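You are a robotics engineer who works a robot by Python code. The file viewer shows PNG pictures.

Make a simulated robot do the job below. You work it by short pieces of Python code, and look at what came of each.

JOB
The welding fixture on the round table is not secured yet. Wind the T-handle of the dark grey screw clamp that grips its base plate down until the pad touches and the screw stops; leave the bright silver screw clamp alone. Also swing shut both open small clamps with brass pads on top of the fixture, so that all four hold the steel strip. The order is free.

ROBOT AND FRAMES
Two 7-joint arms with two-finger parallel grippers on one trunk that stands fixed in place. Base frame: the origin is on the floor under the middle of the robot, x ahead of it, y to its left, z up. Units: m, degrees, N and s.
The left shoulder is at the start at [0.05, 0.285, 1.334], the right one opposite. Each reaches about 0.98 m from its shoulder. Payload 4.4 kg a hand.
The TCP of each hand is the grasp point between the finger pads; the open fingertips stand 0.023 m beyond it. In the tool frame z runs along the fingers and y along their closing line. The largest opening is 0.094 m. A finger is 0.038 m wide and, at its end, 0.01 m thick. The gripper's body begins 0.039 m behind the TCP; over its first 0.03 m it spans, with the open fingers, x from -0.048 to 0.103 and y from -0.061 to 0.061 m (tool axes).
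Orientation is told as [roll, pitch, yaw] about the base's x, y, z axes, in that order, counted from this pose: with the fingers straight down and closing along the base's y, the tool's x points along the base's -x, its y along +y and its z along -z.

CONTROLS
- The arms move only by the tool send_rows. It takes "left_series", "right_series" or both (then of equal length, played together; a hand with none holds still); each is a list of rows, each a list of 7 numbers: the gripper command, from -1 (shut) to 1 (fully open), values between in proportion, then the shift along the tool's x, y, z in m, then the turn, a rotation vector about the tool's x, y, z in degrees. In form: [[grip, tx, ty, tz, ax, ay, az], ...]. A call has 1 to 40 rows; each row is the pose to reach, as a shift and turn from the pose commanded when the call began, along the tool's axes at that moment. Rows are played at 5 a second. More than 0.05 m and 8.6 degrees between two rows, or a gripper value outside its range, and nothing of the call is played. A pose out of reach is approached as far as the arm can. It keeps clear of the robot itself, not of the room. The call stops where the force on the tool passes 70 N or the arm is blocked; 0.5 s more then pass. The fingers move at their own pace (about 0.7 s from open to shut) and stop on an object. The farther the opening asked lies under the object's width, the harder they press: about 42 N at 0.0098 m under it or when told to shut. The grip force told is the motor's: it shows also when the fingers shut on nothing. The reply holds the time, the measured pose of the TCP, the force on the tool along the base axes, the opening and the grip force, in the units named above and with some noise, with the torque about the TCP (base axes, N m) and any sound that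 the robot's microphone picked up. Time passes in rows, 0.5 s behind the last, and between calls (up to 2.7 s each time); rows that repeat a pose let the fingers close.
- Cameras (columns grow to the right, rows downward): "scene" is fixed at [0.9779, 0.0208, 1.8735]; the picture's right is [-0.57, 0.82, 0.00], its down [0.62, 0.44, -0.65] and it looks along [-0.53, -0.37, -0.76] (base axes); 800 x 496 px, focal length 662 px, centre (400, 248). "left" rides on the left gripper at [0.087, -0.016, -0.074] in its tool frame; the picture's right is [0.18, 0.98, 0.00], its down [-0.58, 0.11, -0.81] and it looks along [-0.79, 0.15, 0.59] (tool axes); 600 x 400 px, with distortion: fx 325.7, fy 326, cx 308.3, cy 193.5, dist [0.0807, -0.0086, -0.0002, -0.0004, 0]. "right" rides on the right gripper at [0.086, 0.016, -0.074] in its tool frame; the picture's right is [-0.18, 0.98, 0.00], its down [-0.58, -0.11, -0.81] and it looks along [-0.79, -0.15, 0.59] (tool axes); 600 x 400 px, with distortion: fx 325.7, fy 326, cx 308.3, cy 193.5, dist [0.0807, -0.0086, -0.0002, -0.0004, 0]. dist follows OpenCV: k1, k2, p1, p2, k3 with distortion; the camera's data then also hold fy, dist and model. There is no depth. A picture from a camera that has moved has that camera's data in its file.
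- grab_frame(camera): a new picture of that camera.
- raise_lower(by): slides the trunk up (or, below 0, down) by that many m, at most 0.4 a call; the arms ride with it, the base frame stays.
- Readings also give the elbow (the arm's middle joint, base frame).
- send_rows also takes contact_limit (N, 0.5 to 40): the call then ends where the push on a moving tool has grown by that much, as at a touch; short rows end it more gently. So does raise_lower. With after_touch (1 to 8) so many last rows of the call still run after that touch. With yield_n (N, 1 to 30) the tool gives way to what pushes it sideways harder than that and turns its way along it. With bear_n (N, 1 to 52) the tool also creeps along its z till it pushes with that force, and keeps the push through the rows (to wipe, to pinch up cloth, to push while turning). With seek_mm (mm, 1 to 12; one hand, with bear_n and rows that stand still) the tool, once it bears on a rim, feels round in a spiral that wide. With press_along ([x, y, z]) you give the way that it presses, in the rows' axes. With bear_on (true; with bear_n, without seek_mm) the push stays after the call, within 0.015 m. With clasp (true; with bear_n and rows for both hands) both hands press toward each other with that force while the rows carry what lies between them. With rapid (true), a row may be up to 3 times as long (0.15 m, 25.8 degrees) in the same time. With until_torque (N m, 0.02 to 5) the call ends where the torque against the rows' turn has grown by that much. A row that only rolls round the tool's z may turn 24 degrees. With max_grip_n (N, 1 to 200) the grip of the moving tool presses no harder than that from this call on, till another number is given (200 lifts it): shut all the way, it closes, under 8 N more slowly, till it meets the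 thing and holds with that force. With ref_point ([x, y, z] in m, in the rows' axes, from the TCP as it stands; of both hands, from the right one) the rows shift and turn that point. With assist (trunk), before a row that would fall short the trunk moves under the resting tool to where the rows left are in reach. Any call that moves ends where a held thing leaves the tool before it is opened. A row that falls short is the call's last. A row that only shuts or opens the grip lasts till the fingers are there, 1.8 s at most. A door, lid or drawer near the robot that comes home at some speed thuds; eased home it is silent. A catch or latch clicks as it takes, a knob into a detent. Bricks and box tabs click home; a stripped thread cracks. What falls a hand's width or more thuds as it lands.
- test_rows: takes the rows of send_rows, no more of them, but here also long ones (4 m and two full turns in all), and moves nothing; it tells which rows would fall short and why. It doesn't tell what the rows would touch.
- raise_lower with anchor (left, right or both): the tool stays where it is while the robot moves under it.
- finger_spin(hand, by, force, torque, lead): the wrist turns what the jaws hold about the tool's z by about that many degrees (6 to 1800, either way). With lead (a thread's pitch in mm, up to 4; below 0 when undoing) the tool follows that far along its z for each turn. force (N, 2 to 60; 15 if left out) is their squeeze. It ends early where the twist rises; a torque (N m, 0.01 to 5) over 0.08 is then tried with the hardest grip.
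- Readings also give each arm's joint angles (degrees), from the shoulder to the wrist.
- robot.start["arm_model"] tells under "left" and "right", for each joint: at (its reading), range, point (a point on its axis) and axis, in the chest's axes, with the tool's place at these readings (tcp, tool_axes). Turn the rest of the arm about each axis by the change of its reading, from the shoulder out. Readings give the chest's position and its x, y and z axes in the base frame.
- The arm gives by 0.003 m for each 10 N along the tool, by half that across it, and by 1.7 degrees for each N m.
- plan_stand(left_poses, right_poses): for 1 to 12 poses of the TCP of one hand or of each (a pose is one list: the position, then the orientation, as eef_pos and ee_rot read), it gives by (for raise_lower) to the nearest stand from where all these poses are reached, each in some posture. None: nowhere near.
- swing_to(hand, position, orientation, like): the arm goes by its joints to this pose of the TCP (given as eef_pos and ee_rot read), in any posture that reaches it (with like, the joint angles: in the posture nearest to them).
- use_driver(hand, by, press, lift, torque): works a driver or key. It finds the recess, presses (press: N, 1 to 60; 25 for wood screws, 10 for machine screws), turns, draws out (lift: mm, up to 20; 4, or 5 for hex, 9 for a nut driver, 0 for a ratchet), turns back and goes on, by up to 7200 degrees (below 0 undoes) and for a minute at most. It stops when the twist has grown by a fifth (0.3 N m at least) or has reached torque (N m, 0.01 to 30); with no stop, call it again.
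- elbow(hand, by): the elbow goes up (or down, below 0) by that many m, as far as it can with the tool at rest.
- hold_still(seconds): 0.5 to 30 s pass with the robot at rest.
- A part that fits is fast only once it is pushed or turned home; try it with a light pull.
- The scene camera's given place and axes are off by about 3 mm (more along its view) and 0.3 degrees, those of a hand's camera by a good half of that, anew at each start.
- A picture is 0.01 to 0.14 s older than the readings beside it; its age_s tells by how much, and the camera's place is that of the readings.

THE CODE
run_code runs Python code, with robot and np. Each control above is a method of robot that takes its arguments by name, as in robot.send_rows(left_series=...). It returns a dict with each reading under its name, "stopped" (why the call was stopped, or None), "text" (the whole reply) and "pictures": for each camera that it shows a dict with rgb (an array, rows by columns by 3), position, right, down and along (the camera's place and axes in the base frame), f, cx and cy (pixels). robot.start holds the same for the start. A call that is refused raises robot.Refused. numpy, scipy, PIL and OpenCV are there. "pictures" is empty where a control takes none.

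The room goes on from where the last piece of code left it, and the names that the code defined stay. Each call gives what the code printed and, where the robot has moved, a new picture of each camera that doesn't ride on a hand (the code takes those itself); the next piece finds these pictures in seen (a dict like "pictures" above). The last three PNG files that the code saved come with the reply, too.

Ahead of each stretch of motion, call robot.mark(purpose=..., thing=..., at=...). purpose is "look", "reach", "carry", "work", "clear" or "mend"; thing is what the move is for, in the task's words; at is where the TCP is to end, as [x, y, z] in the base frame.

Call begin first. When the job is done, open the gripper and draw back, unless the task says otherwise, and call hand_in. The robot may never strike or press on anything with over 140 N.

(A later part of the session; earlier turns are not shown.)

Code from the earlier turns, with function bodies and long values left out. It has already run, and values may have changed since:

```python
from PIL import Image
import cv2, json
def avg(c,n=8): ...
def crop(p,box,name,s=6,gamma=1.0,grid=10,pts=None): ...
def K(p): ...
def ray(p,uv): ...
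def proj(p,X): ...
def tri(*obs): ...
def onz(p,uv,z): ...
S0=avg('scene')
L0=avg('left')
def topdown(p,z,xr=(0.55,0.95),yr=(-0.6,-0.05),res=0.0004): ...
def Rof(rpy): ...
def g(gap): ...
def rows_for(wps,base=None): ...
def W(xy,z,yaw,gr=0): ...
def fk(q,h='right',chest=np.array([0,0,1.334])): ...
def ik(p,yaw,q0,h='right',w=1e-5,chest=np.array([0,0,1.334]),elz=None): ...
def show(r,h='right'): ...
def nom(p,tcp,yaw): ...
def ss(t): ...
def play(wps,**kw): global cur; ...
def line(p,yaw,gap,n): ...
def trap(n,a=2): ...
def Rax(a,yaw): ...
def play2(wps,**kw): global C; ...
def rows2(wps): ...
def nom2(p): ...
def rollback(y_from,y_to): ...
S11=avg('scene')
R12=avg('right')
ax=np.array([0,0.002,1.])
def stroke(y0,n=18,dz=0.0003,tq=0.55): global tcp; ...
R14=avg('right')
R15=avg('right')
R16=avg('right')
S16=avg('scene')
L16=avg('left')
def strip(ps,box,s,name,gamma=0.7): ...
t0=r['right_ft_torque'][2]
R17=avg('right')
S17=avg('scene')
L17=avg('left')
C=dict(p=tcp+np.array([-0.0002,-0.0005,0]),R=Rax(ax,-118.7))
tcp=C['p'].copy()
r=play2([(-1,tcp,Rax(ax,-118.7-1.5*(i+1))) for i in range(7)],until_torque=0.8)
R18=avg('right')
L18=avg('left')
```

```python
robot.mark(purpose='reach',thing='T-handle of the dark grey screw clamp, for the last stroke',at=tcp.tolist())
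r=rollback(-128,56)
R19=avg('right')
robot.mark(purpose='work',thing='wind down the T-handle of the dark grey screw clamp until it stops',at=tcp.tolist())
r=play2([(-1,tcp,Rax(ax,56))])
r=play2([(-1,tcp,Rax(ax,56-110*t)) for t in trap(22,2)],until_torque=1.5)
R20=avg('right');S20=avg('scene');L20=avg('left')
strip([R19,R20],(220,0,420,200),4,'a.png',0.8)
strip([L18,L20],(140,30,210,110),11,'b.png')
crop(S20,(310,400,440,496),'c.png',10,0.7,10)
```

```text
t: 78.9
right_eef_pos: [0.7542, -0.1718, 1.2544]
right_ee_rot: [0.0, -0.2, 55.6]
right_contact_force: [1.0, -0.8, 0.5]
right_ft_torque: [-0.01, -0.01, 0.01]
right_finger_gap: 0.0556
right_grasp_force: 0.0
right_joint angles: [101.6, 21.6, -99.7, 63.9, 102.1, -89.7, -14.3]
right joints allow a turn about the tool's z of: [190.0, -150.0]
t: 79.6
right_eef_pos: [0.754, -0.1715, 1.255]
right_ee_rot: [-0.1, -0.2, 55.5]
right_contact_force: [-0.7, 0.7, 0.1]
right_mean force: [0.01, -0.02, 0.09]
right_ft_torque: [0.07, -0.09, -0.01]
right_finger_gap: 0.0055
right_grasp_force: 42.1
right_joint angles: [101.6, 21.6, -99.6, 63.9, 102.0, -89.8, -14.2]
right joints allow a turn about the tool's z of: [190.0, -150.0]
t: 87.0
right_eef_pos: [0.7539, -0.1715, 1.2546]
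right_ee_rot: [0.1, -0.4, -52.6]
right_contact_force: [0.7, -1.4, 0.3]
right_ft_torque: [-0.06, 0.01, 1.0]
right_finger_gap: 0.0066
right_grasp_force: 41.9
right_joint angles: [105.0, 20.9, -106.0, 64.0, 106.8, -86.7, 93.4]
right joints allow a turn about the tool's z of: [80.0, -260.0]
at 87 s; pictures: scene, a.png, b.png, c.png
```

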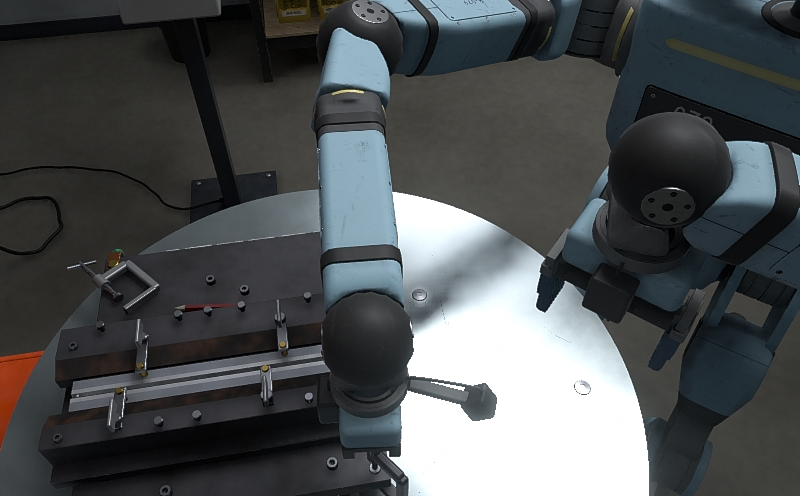

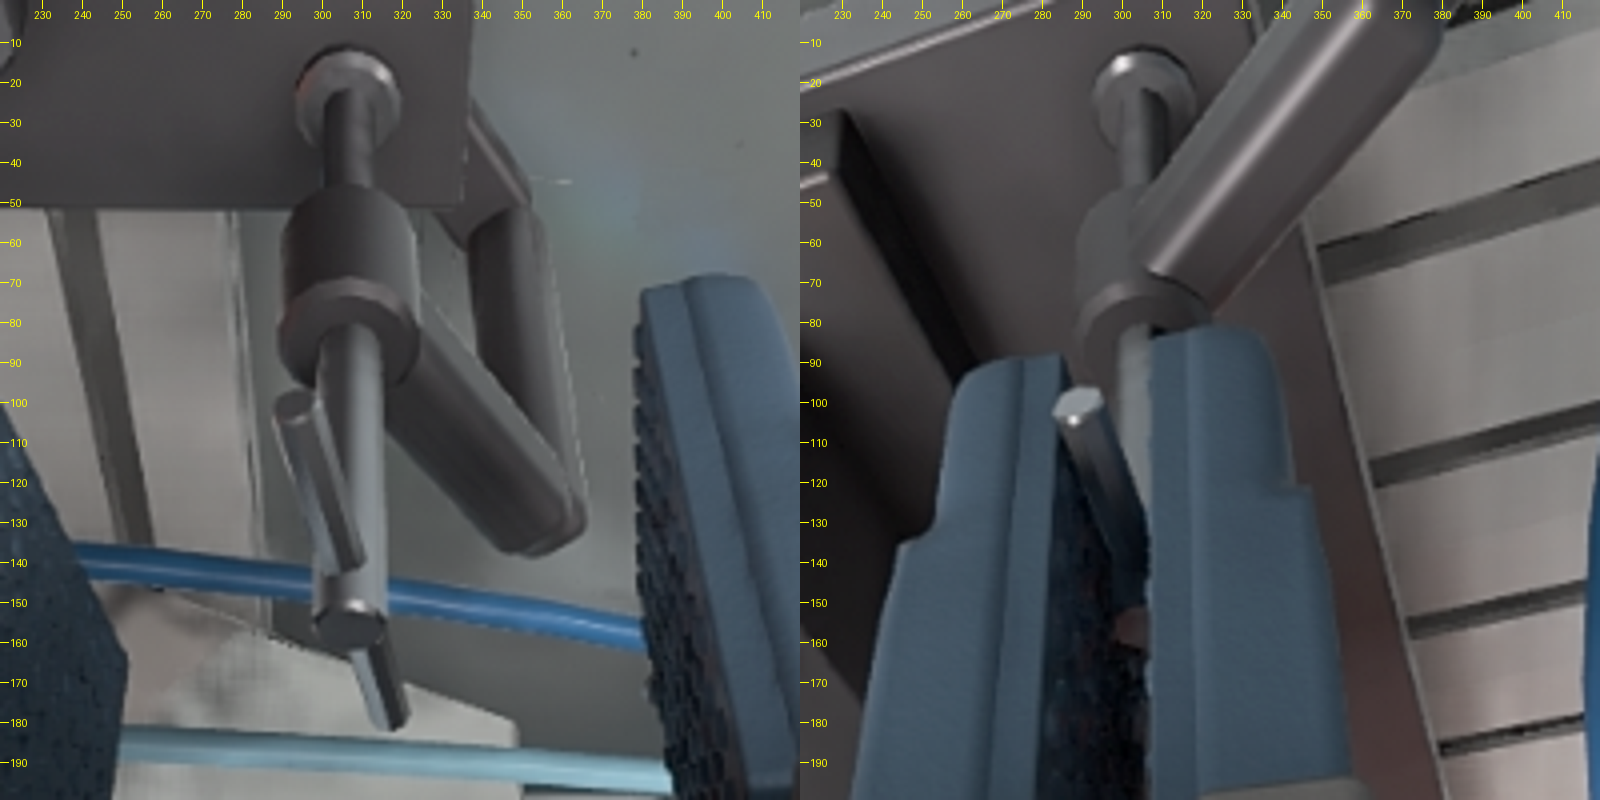

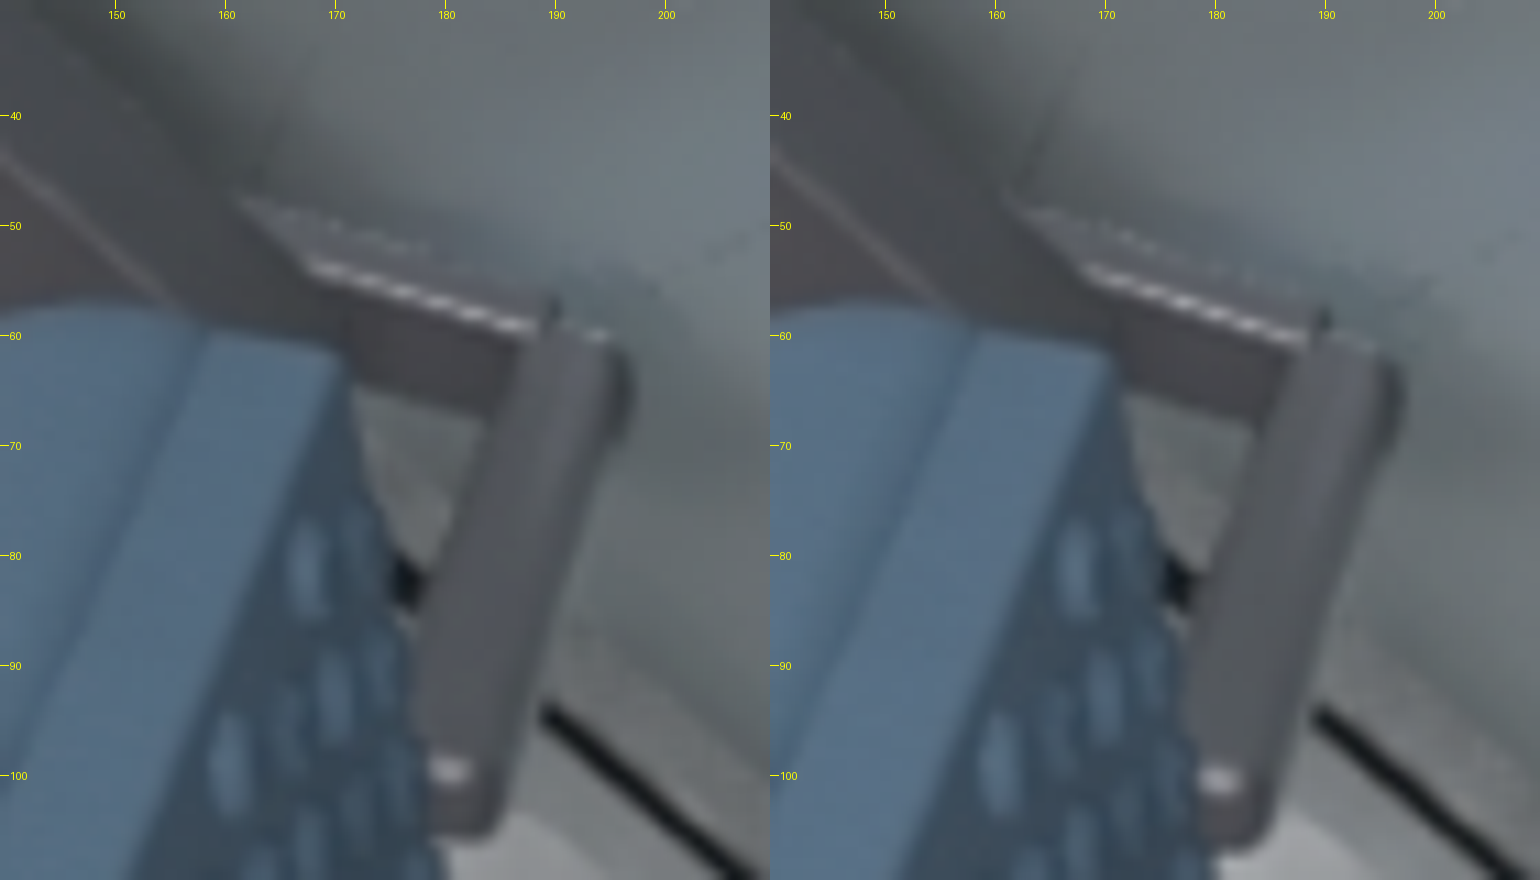

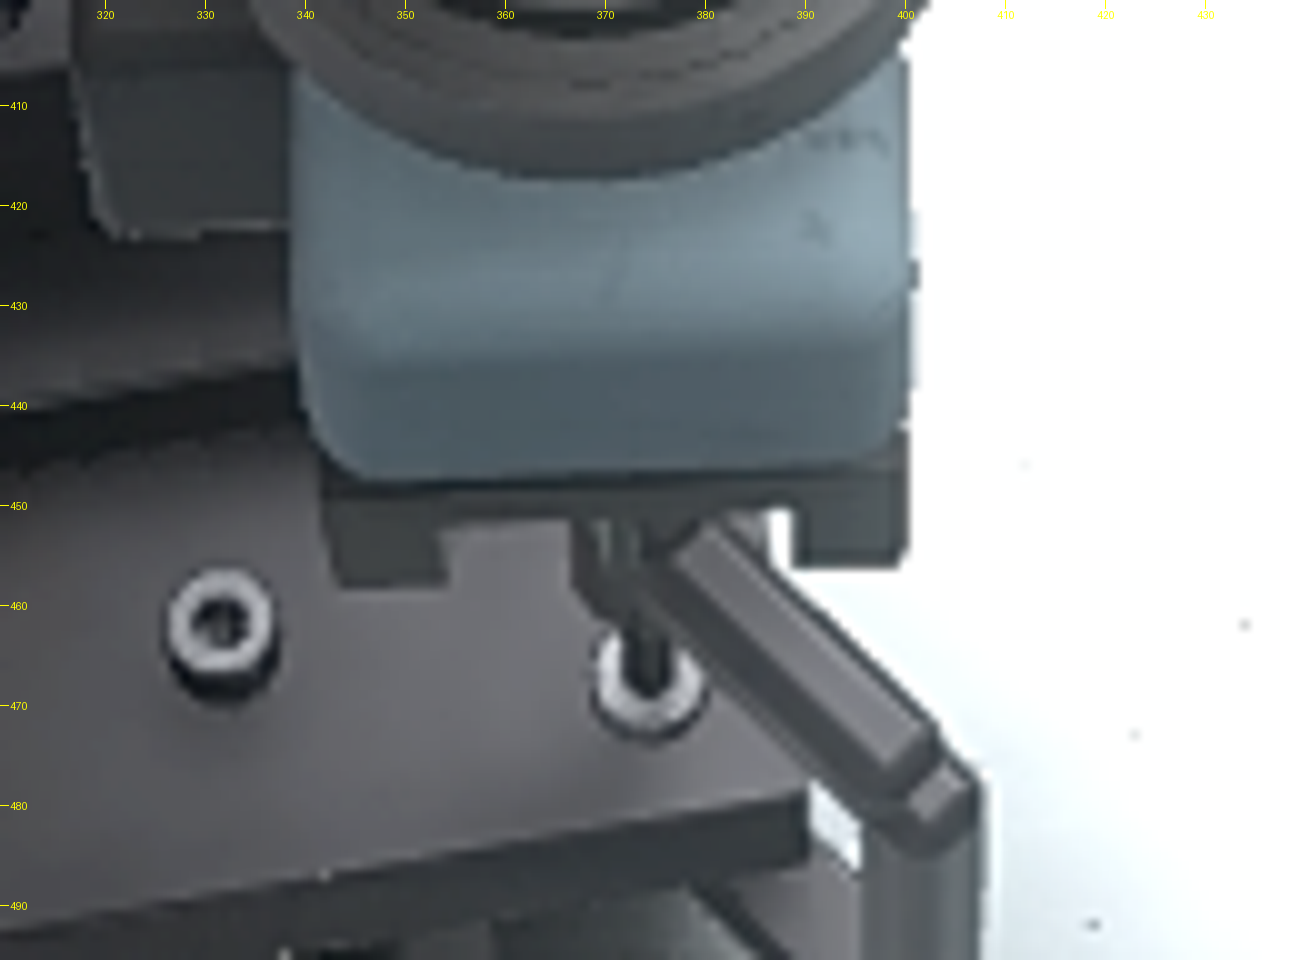

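```python
strip([R12,R15,R19],(285,5,330,115),10,'a.png',0.7)
strip([S0,S11,S16,S20],(362,455,416,496),8,'b.png',0.7)
strip([R14,R18,R20],(280,5,325,115),10,'c.png',0.7)
def reg(p,q,box):
    x0,y0,x1,y1=box
    a=cv2.cvtColor(p['rgb'],cv2.COLOR_RGB2GRAY).astype(np.float32);b=cv2.cvtColor(q['rgb'],cv2.COLOR_RGB2GRAY).astype(np.float32)
    M=np.array([[1,0,x0],[0,1,y0]],np.float32)
    c,M=cv2.findTransformECC(a[y0:y1,x0:x1].copy(),b,M,cv2.MOTION_TRANSLATION,(3,200,1e-6),None,1)
    return round(c,3),(M[:,2]-[x0,y0]).round(2)
for nm,box in [('pad',(294,13,320,36)),('boss',(292,62,322,78)),('bossbot',(296,40,318,52)),('bar',(286,94,301,108)),('top',(295,147,317,164))]:
    print(nm,reg(R15,R19,box))
for nm,box in [('pad',(294,13,320,36)),('boss',(296,66,322,80)),('bar',(280,95,298,109))]:
    print(nm,reg(R14,R18,box))
for nm,uv,z in [('S0',(411,474.5),1.199),('S11',(407,475),1.203),('S16',(405,476.5),1.204),('S20',(403.2,479),1.204)]:
    X=onz(S0,uv,z);print(nm,X,np.degrees(np.arctan2(X[1]+0.1695,X[0]-0.755)))
```

```text
pad (0.973, array([ 0.09, -1.02]))
boss (0.991, array([0.42, 0.65]))
bossbot (0.973, array([0.18, 0.36]))
bar (0.91, array([0.06, 0.76]))
top (0.921, array([1.18, 0.05]))
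pad (0.992, array([-0.12, -0.03]))
boss (0.99, array([0.24, 0.14]))
bar (0.709, array([ 0.01, -0.94]))
S0 [ 0.7531 -0.1226  1.199 ] 92.31988240700912
S11 [ 0.7572 -0.1248  1.203 ] 87.18234710317081
S16 [ 0.76   -0.1254  1.204 ] 83.53150241839742
S20 [ 0.7632 -0.1254  1.204 ] 79.46665711742048
at 87 s; pictures: a.png, b.png, c.png
```

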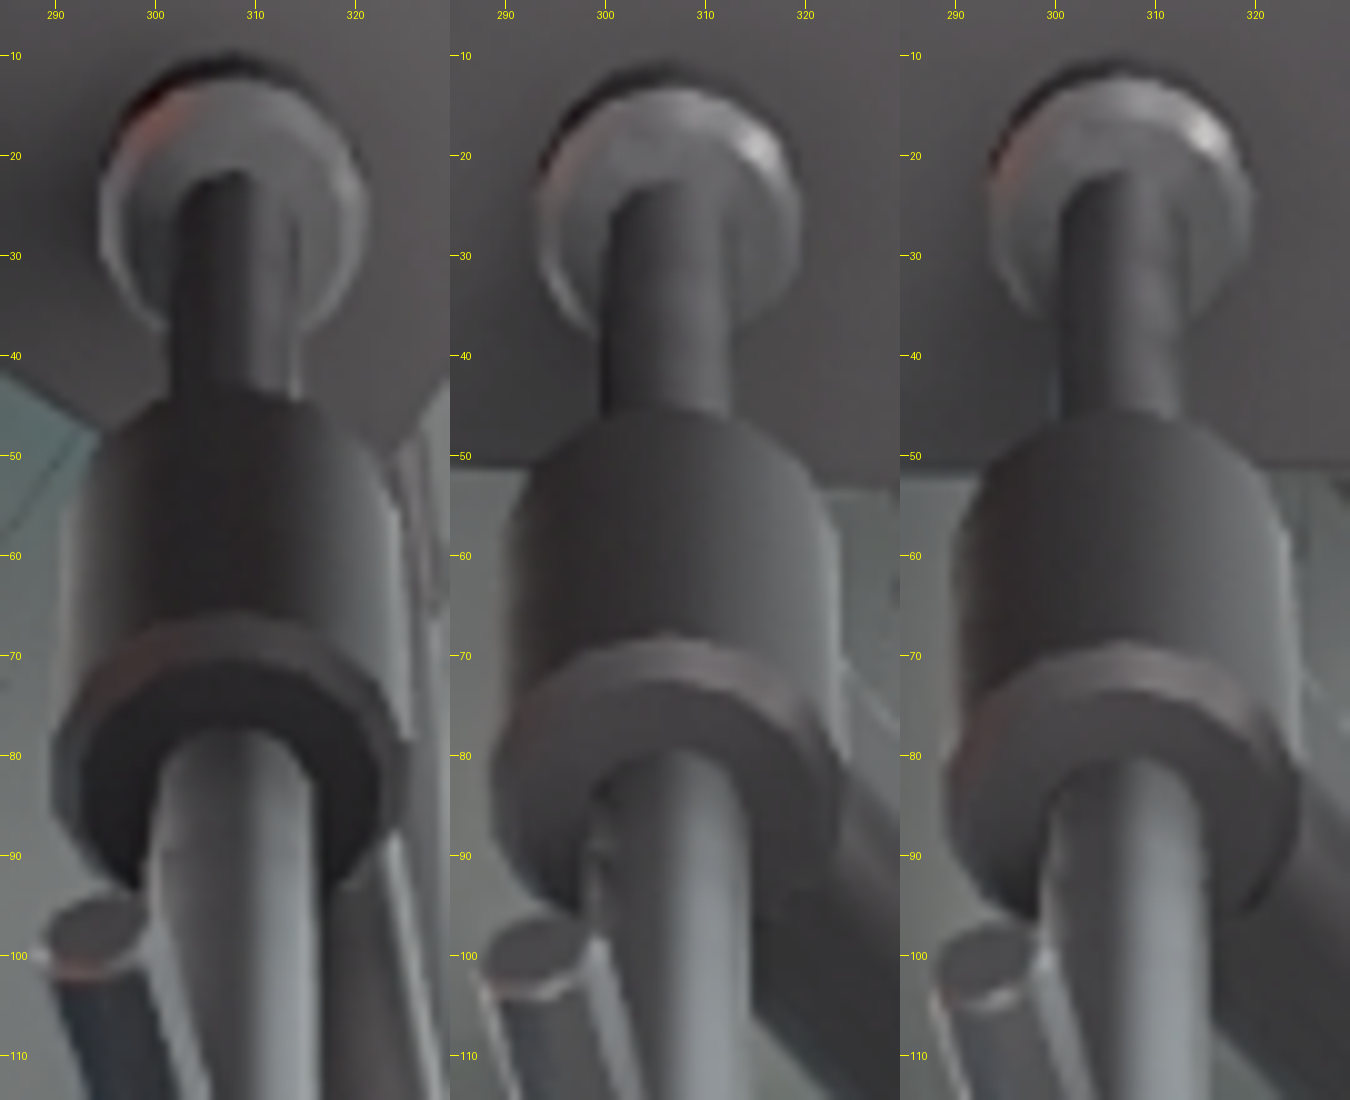

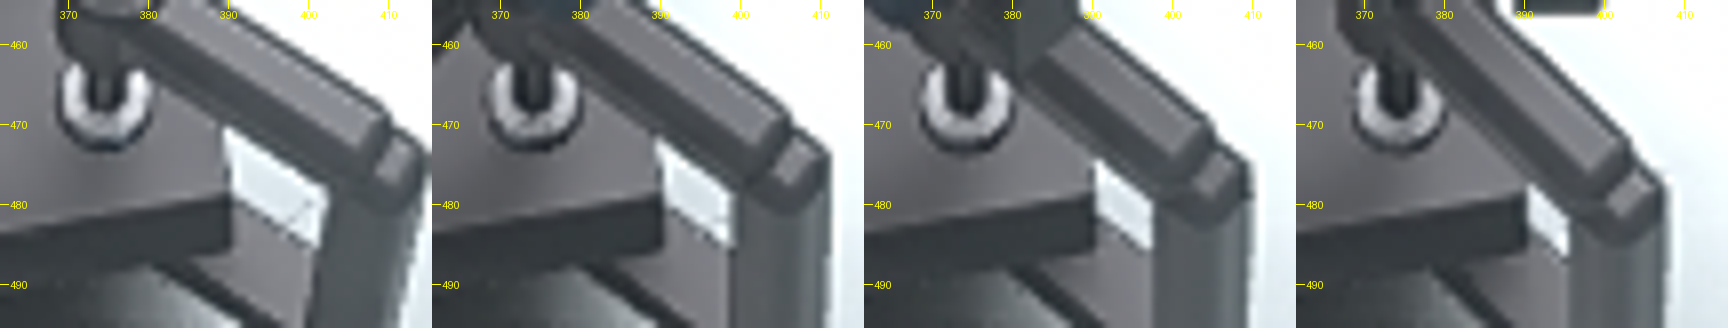

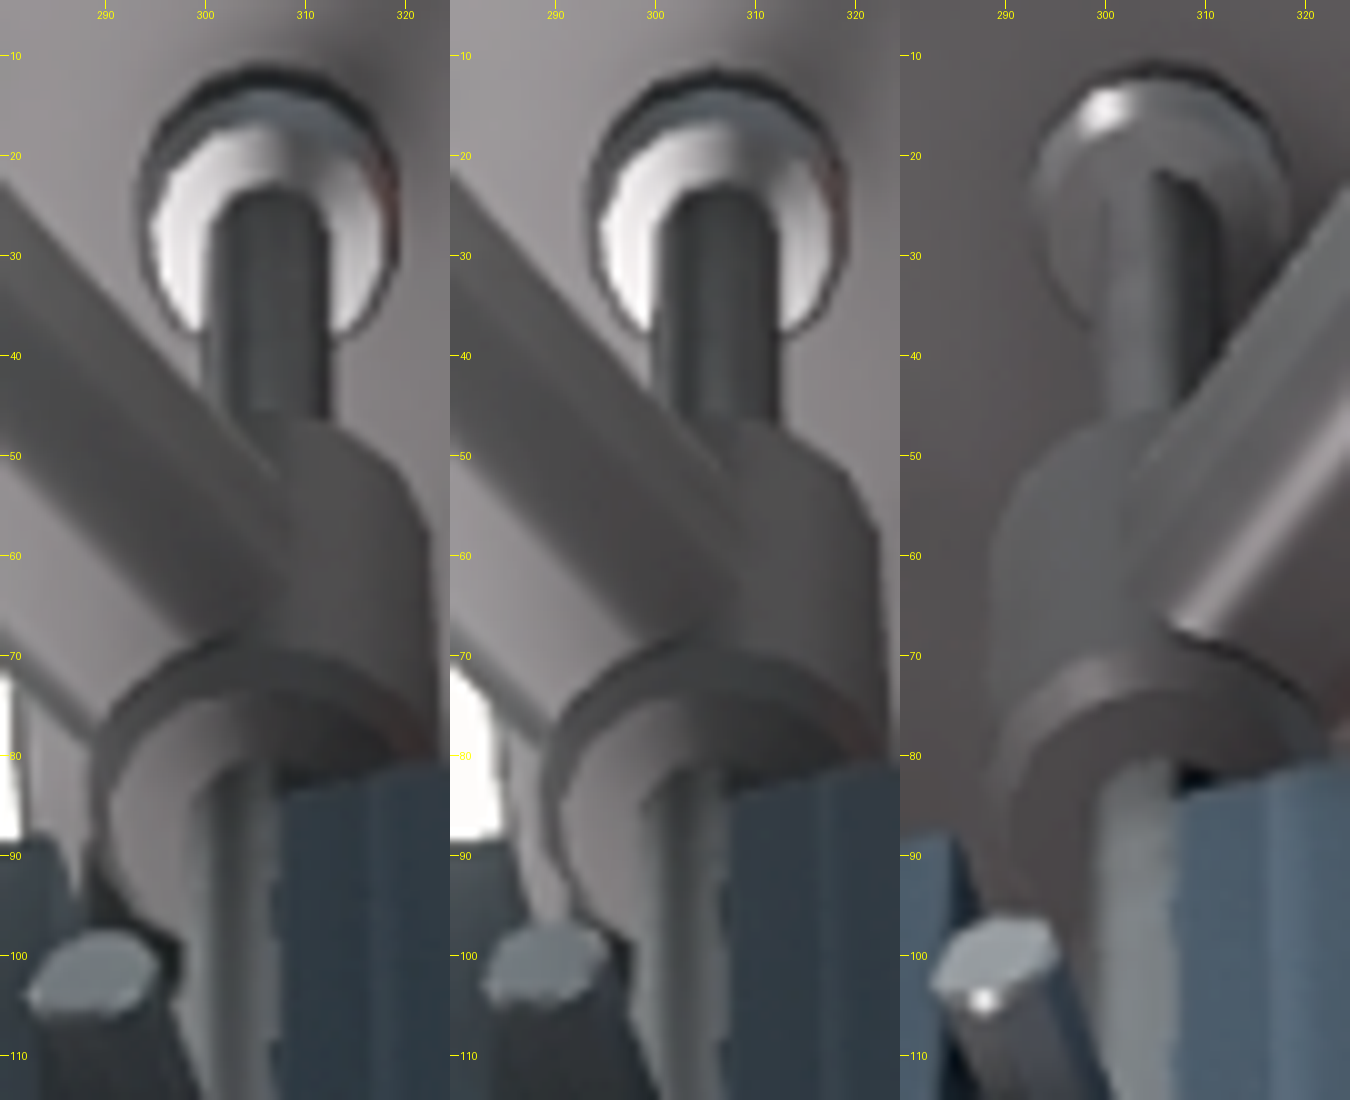

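```python
r=play2([(-1,tcp,Rax(ax,-54-72*t)) for t in trap(16,2)],until_torque=0.42)
R21=avg('right');S21=avg('scene');L21=avg('left')
strip([R20,R21],(220,0,420,200),4,'a.png',0.8)
strip([L20,L21],(140,30,210,110),11,'b.png')
```

```text
t: 91.0
right_eef_pos: [0.7539, -0.1715, 1.2544]
right_ee_rot: [0.3, -0.2, -124.6]
right_contact_force: [1.1, 0.1, -0.3]
right_ft_torque: [-0.2, 0.07, 1.13]
right_finger_gap: 0.0066
right_grasp_force: 41.7
right_joint angles: [107.5, 19.9, -111.1, 63.8, 111.2, -84.5, 164.4]
right joints allow a turn about the tool's z of: [10.0, -340.0]
at 91 s; pictures: scene, a.png, b.png
```

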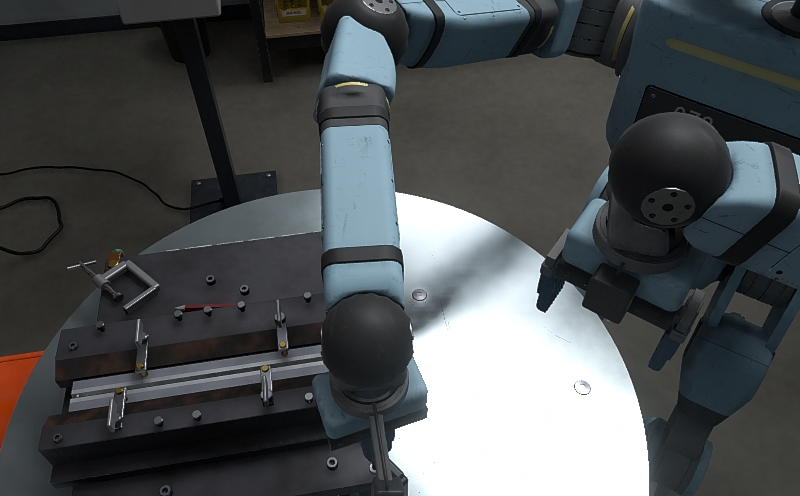

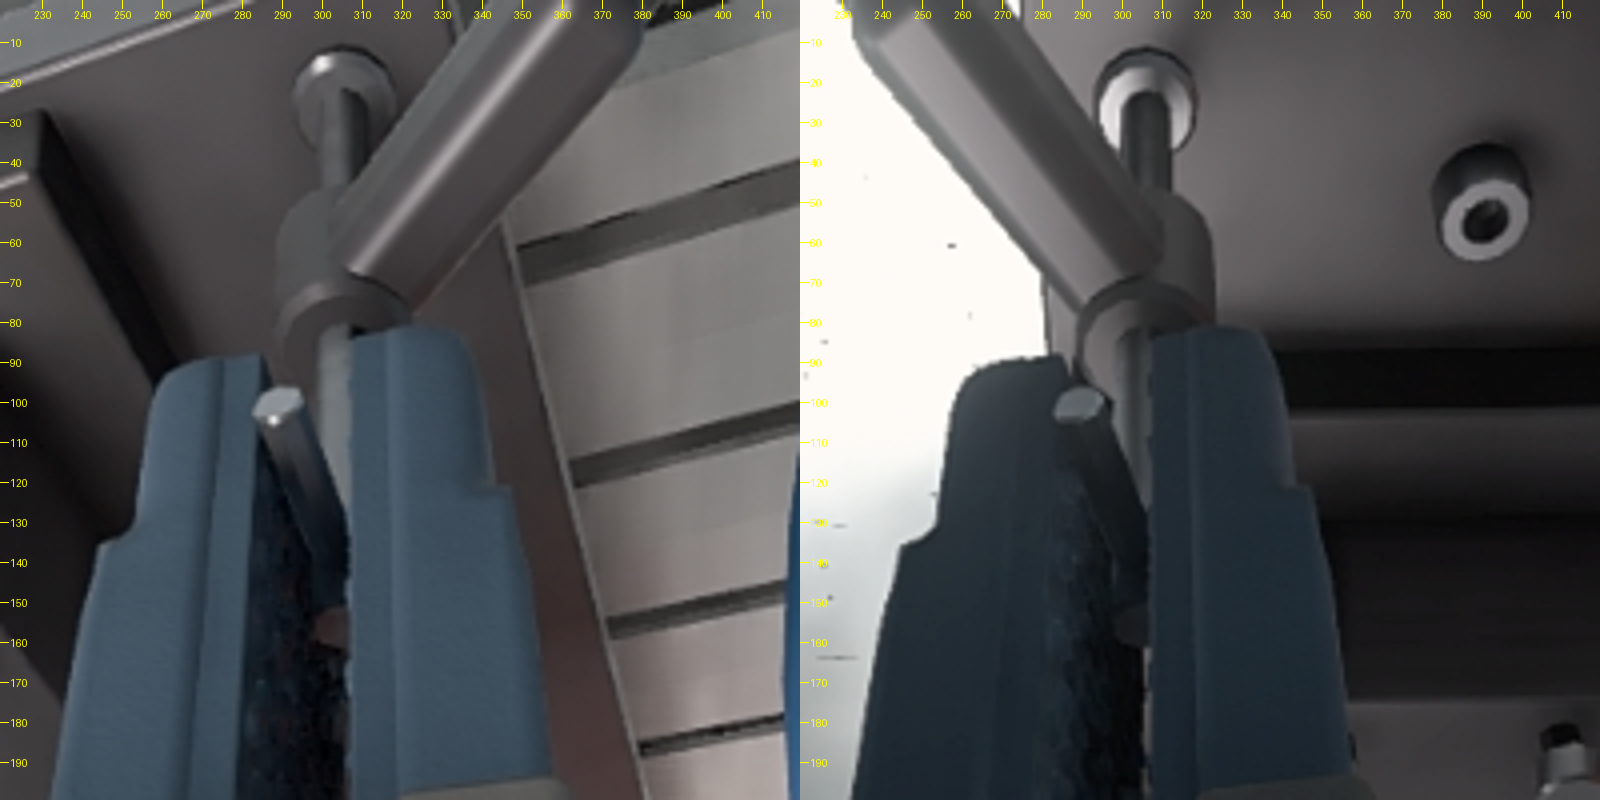

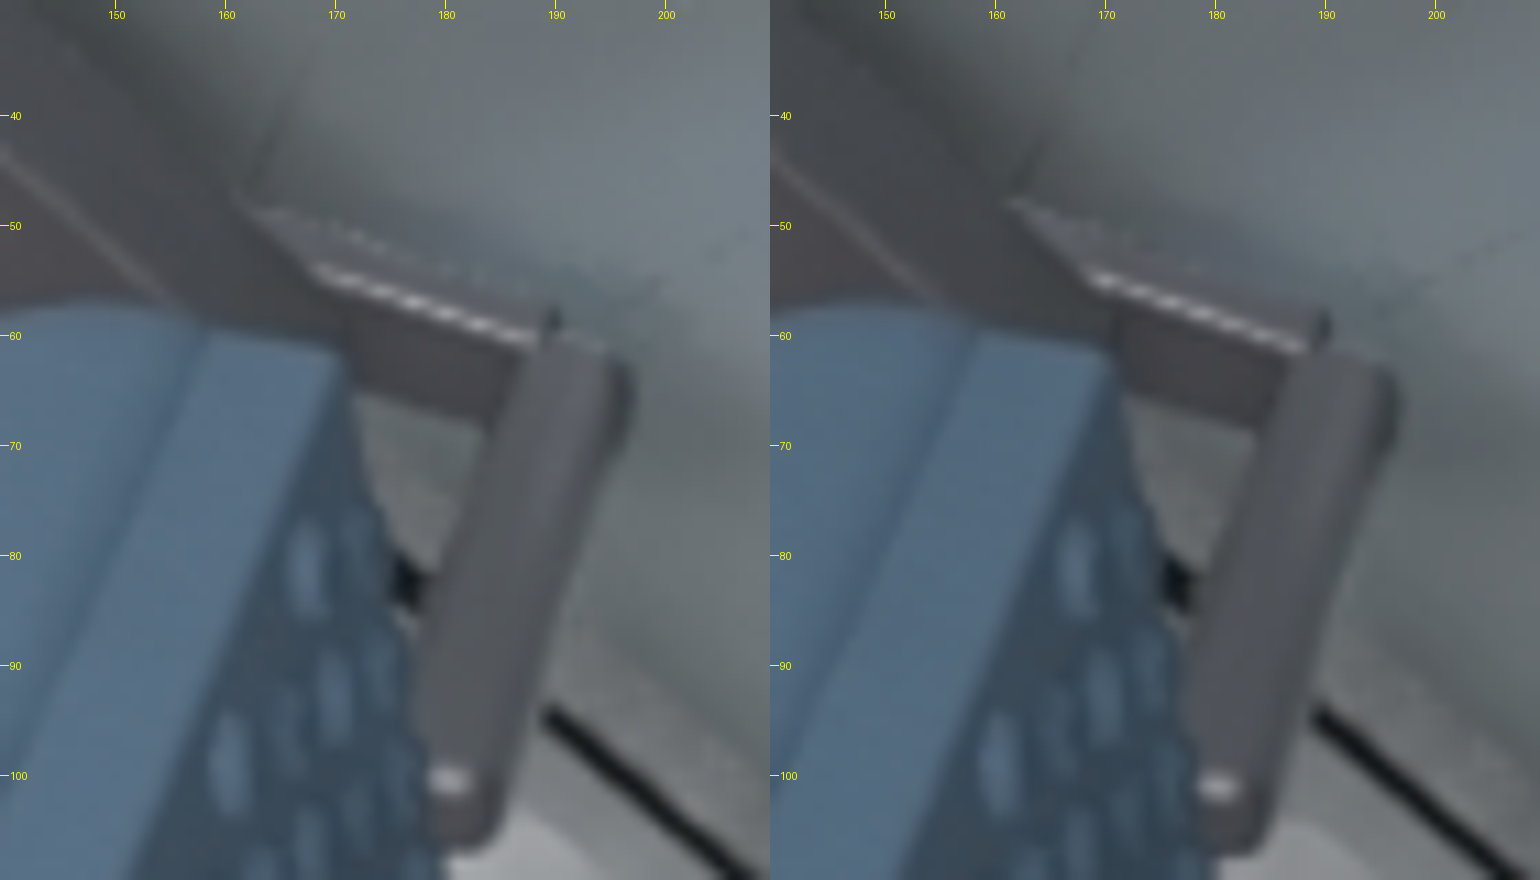

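```python
strip([R14,R18,R21],(280,5,325,170),7,'a.png',0.7)
for nm,box in [('pad',(294,13,320,32)),('boss',(296,68,322,80)),('bossbot',(308,42,324,58)),('bar',(281,96,297,108)),('socket',(376,32,406,68)),('finger',(305,78,340,100))]:
    try: print(nm,reg(R14,R18,box),reg(R14,R21,box))
    except Exception as e: print(nm,'fail')
p=nom2(R21)
for nm,X in [('pad',[*tcp[:2],1.156]),('boss',[*tcp[:2],1.203]),('bar',np.r_[tcp[:2],1.242]+0.021*C['R'][:,0])]:
    X=np.array(X);print(nm,proj(p,X),proj(p,X+[0,0,.001])-proj(p,X),proj(p,X+.001*C['R'][:,0])-proj(p,X))
print(reg(L0,L21,(95,68,115,88)),reg(S0,S21,(322,453,342,472)),reg(S0,S21,(60,250,165,315)),reg(S0,S21,(45,430,70,450)))
```

```text
pad (0.992, array([-0.16,  0.01])) (0.983, array([-0.47, -0.54]))
boss (0.991, array([0.16, 0.18])) (0.976, array([0.67, 0.49]))
bossbot (0.997, array([-0.13,  0.36])) (0.99, array([-0.29,  0.47]))
bar (0.737, array([-0.04, -1.02])) (0.863, array([ 0.01, -1.18]))
socket (0.989, array([ 1.82, -4.32])) (0.99, array([-0.52,  0.25]))
finger (0.963, array([-0.3 , -0.24])) (0.971, array([-0.11,  0.23]))
pad [[303.1139  24.6713]] [[-0.0076  1.0183]] [[-0.3368 -1.9881]]
boss [[302.6797  80.6268]] [[-0.0113  1.4035]] [[-0.3989 -1.9947]]
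bar [[290.6268  98.3163]] [[-0.0807  2.0221]] [[-0.6458 -2.6007]]
(0.977, array([-0.11, -0.05])) (0.989, array([0.05, 0.02])) (0.988, array([-0.03,  0.06])) (0.995, array([-0.01, -0.03]))
at 91 s; pictures: a.png
```

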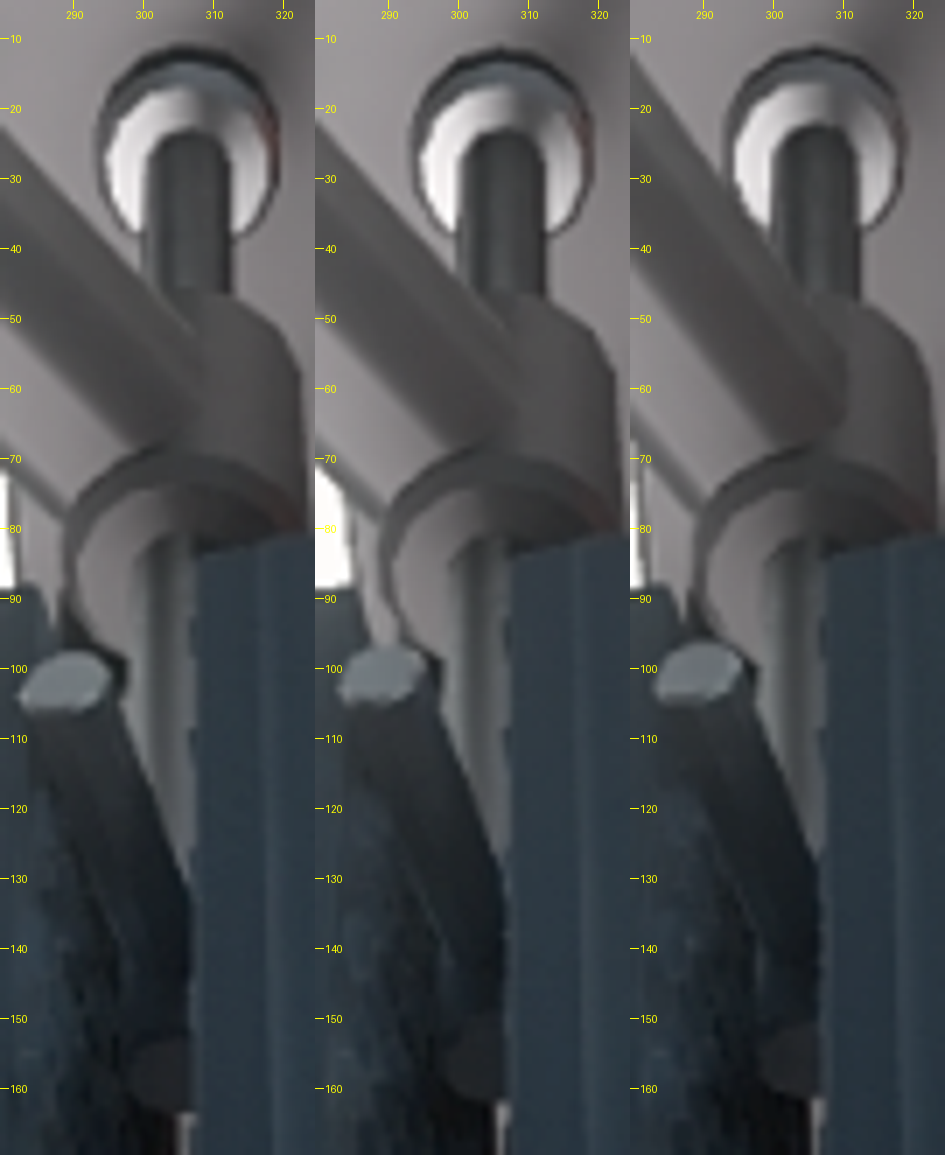

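```python
end=np.array([0.63,-0.33,1.42])
robot.mark(purpose='clear',thing='dark grey screw clamp, now tight',at=end.tolist())
Rc=C['R'].copy();p0=C['p'].copy()
wps=[(g(0.035),p0,Rc),(g(0.045),p0+[0,0,0.002],Rc)]
n=14
for i in range(n):
    t=(i+1)/n
    xy=p0[:2]+(end[:2]-p0[:2])*ss((t-0.22)/0.78)
    z=p0[2]+0.002+(end[2]-p0[2]-0.002)*ss(t*1.25)
    wps.append((g(0.05 if i<3 else 0.094),np.r_[xy,z],Rc))
t=robot.test_rows(right_series=rows2(wps))['text'];print(t)
if 'every row' not in t:
    wps=wps[:5]+[(w[0],w[1],Rax(ax,-126+50*ss((i+1)/(len(wps)-5)))) for i,w in enumerate(wps[5:])]
    t=robot.test_rows(right_series=rows2(wps))['text'];print(t)
if 'every row' in t:
    r=play2(wps)
    S22=avg('scene')
    strip([S0,S22],(340,410,425,496),9,'a.png',0.7)
    crop(S22,(40,230,400,450),'b.png',4,0.7,20)
```

```text
every row is in reach
t: 94.8
right_eef_pos: [0.6257, -0.3294, 1.4209]
right_ee_rot: [0.2, 0.0, -126.6]
right_contact_force: [-0.5, -0.7, -0.2]
right_ft_torque: [0.0, -0.01, -0.02]
right_finger_gap: 0.094
right_grasp_force: 0.0
right_joint angles: [126.0, 44.2, -109.5, 85.7, 114.4, -98.5, 165.5]
right joints allow a turn about the tool's z of: [10.0, -340.0]
at 95 s; pictures: scene, a.png, b.png
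```

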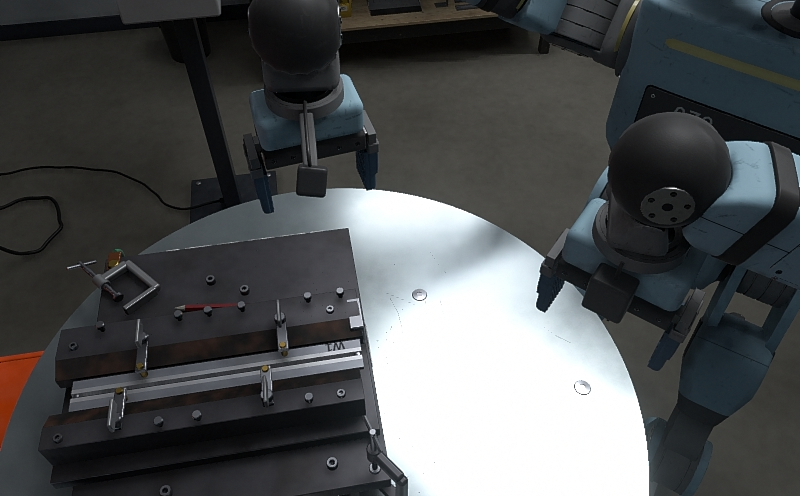

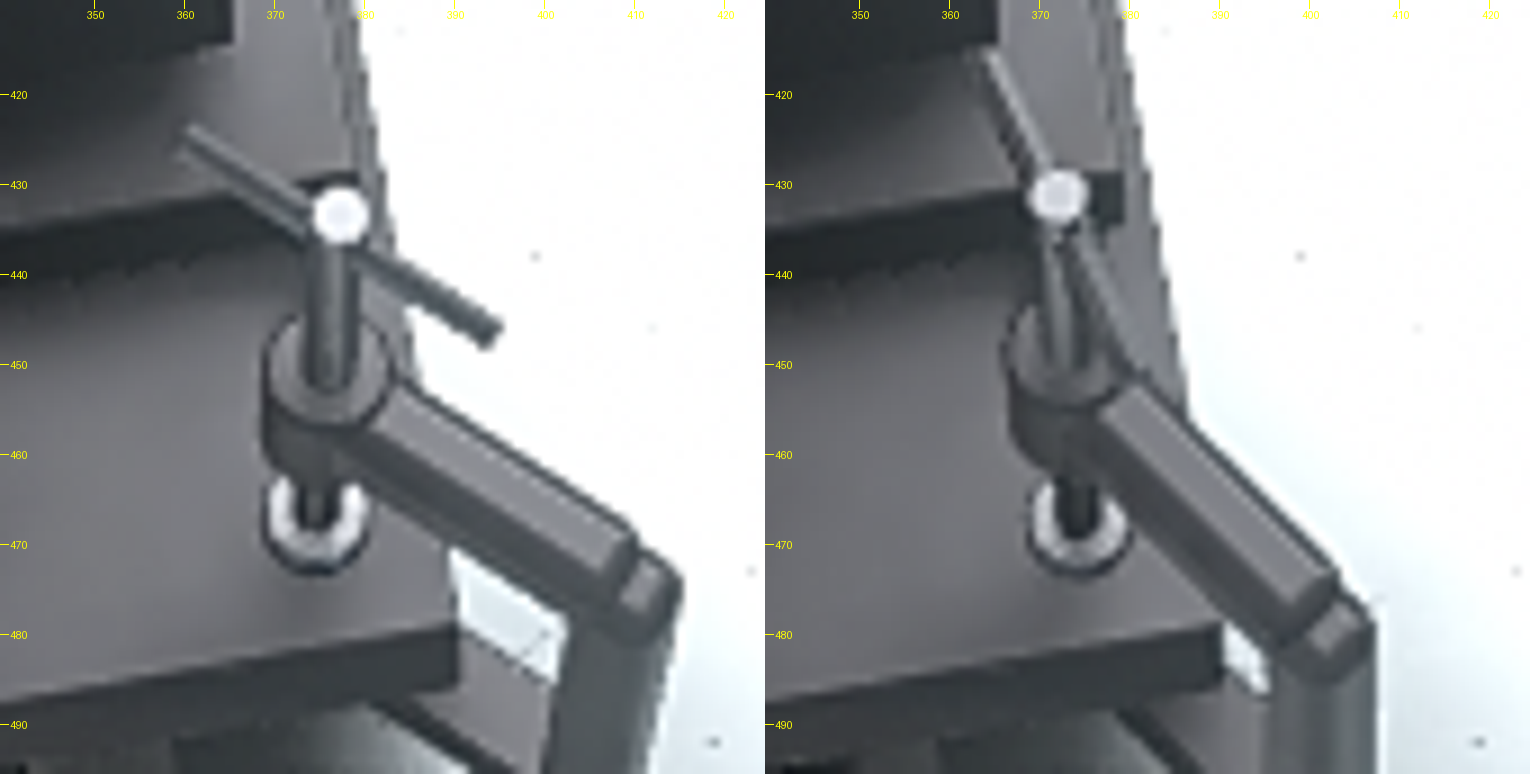

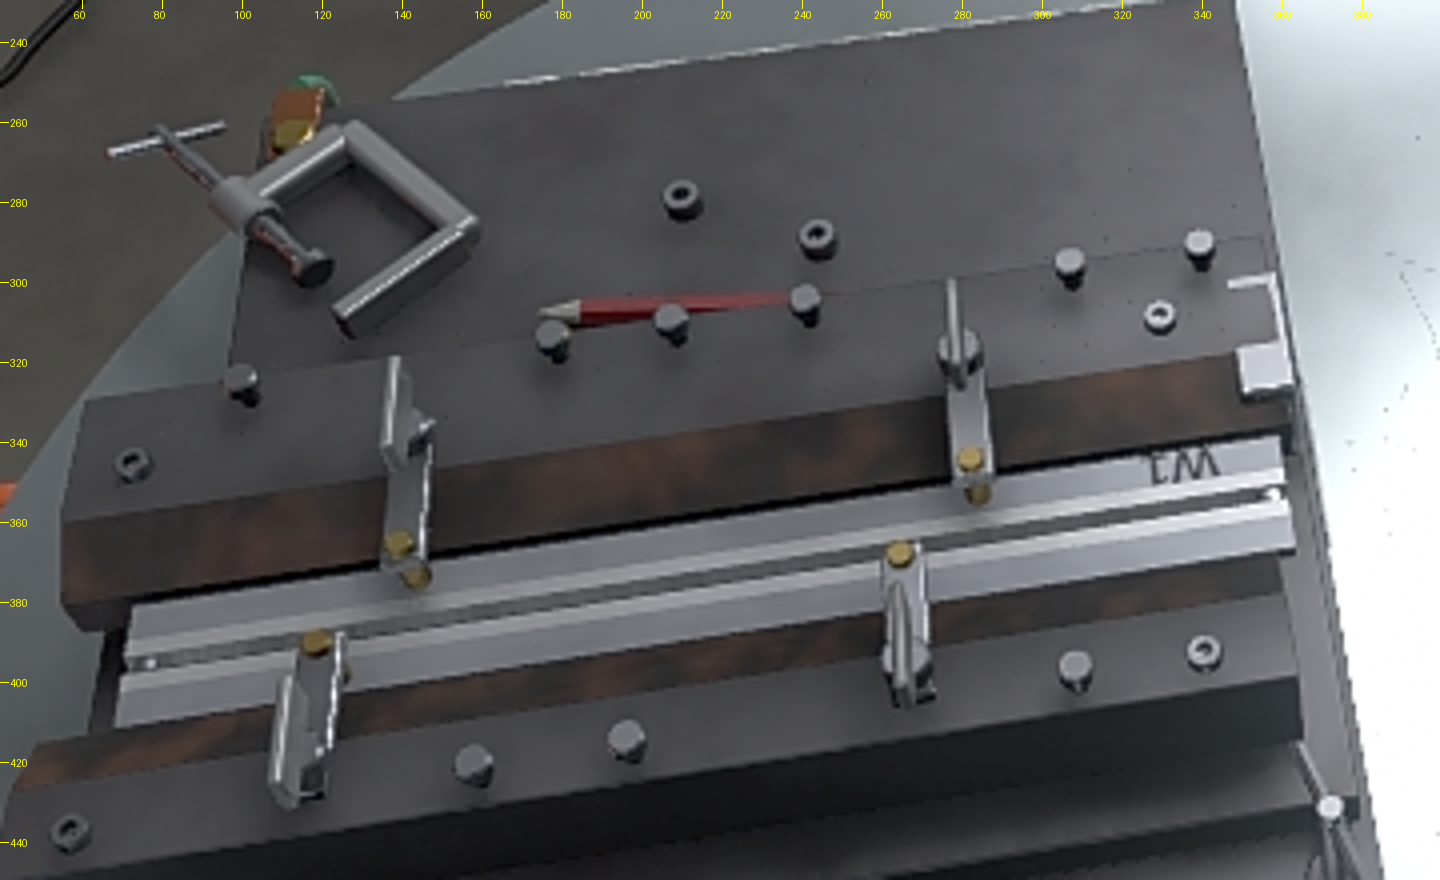

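Request:
hand_in()

```text
Handed in.
```

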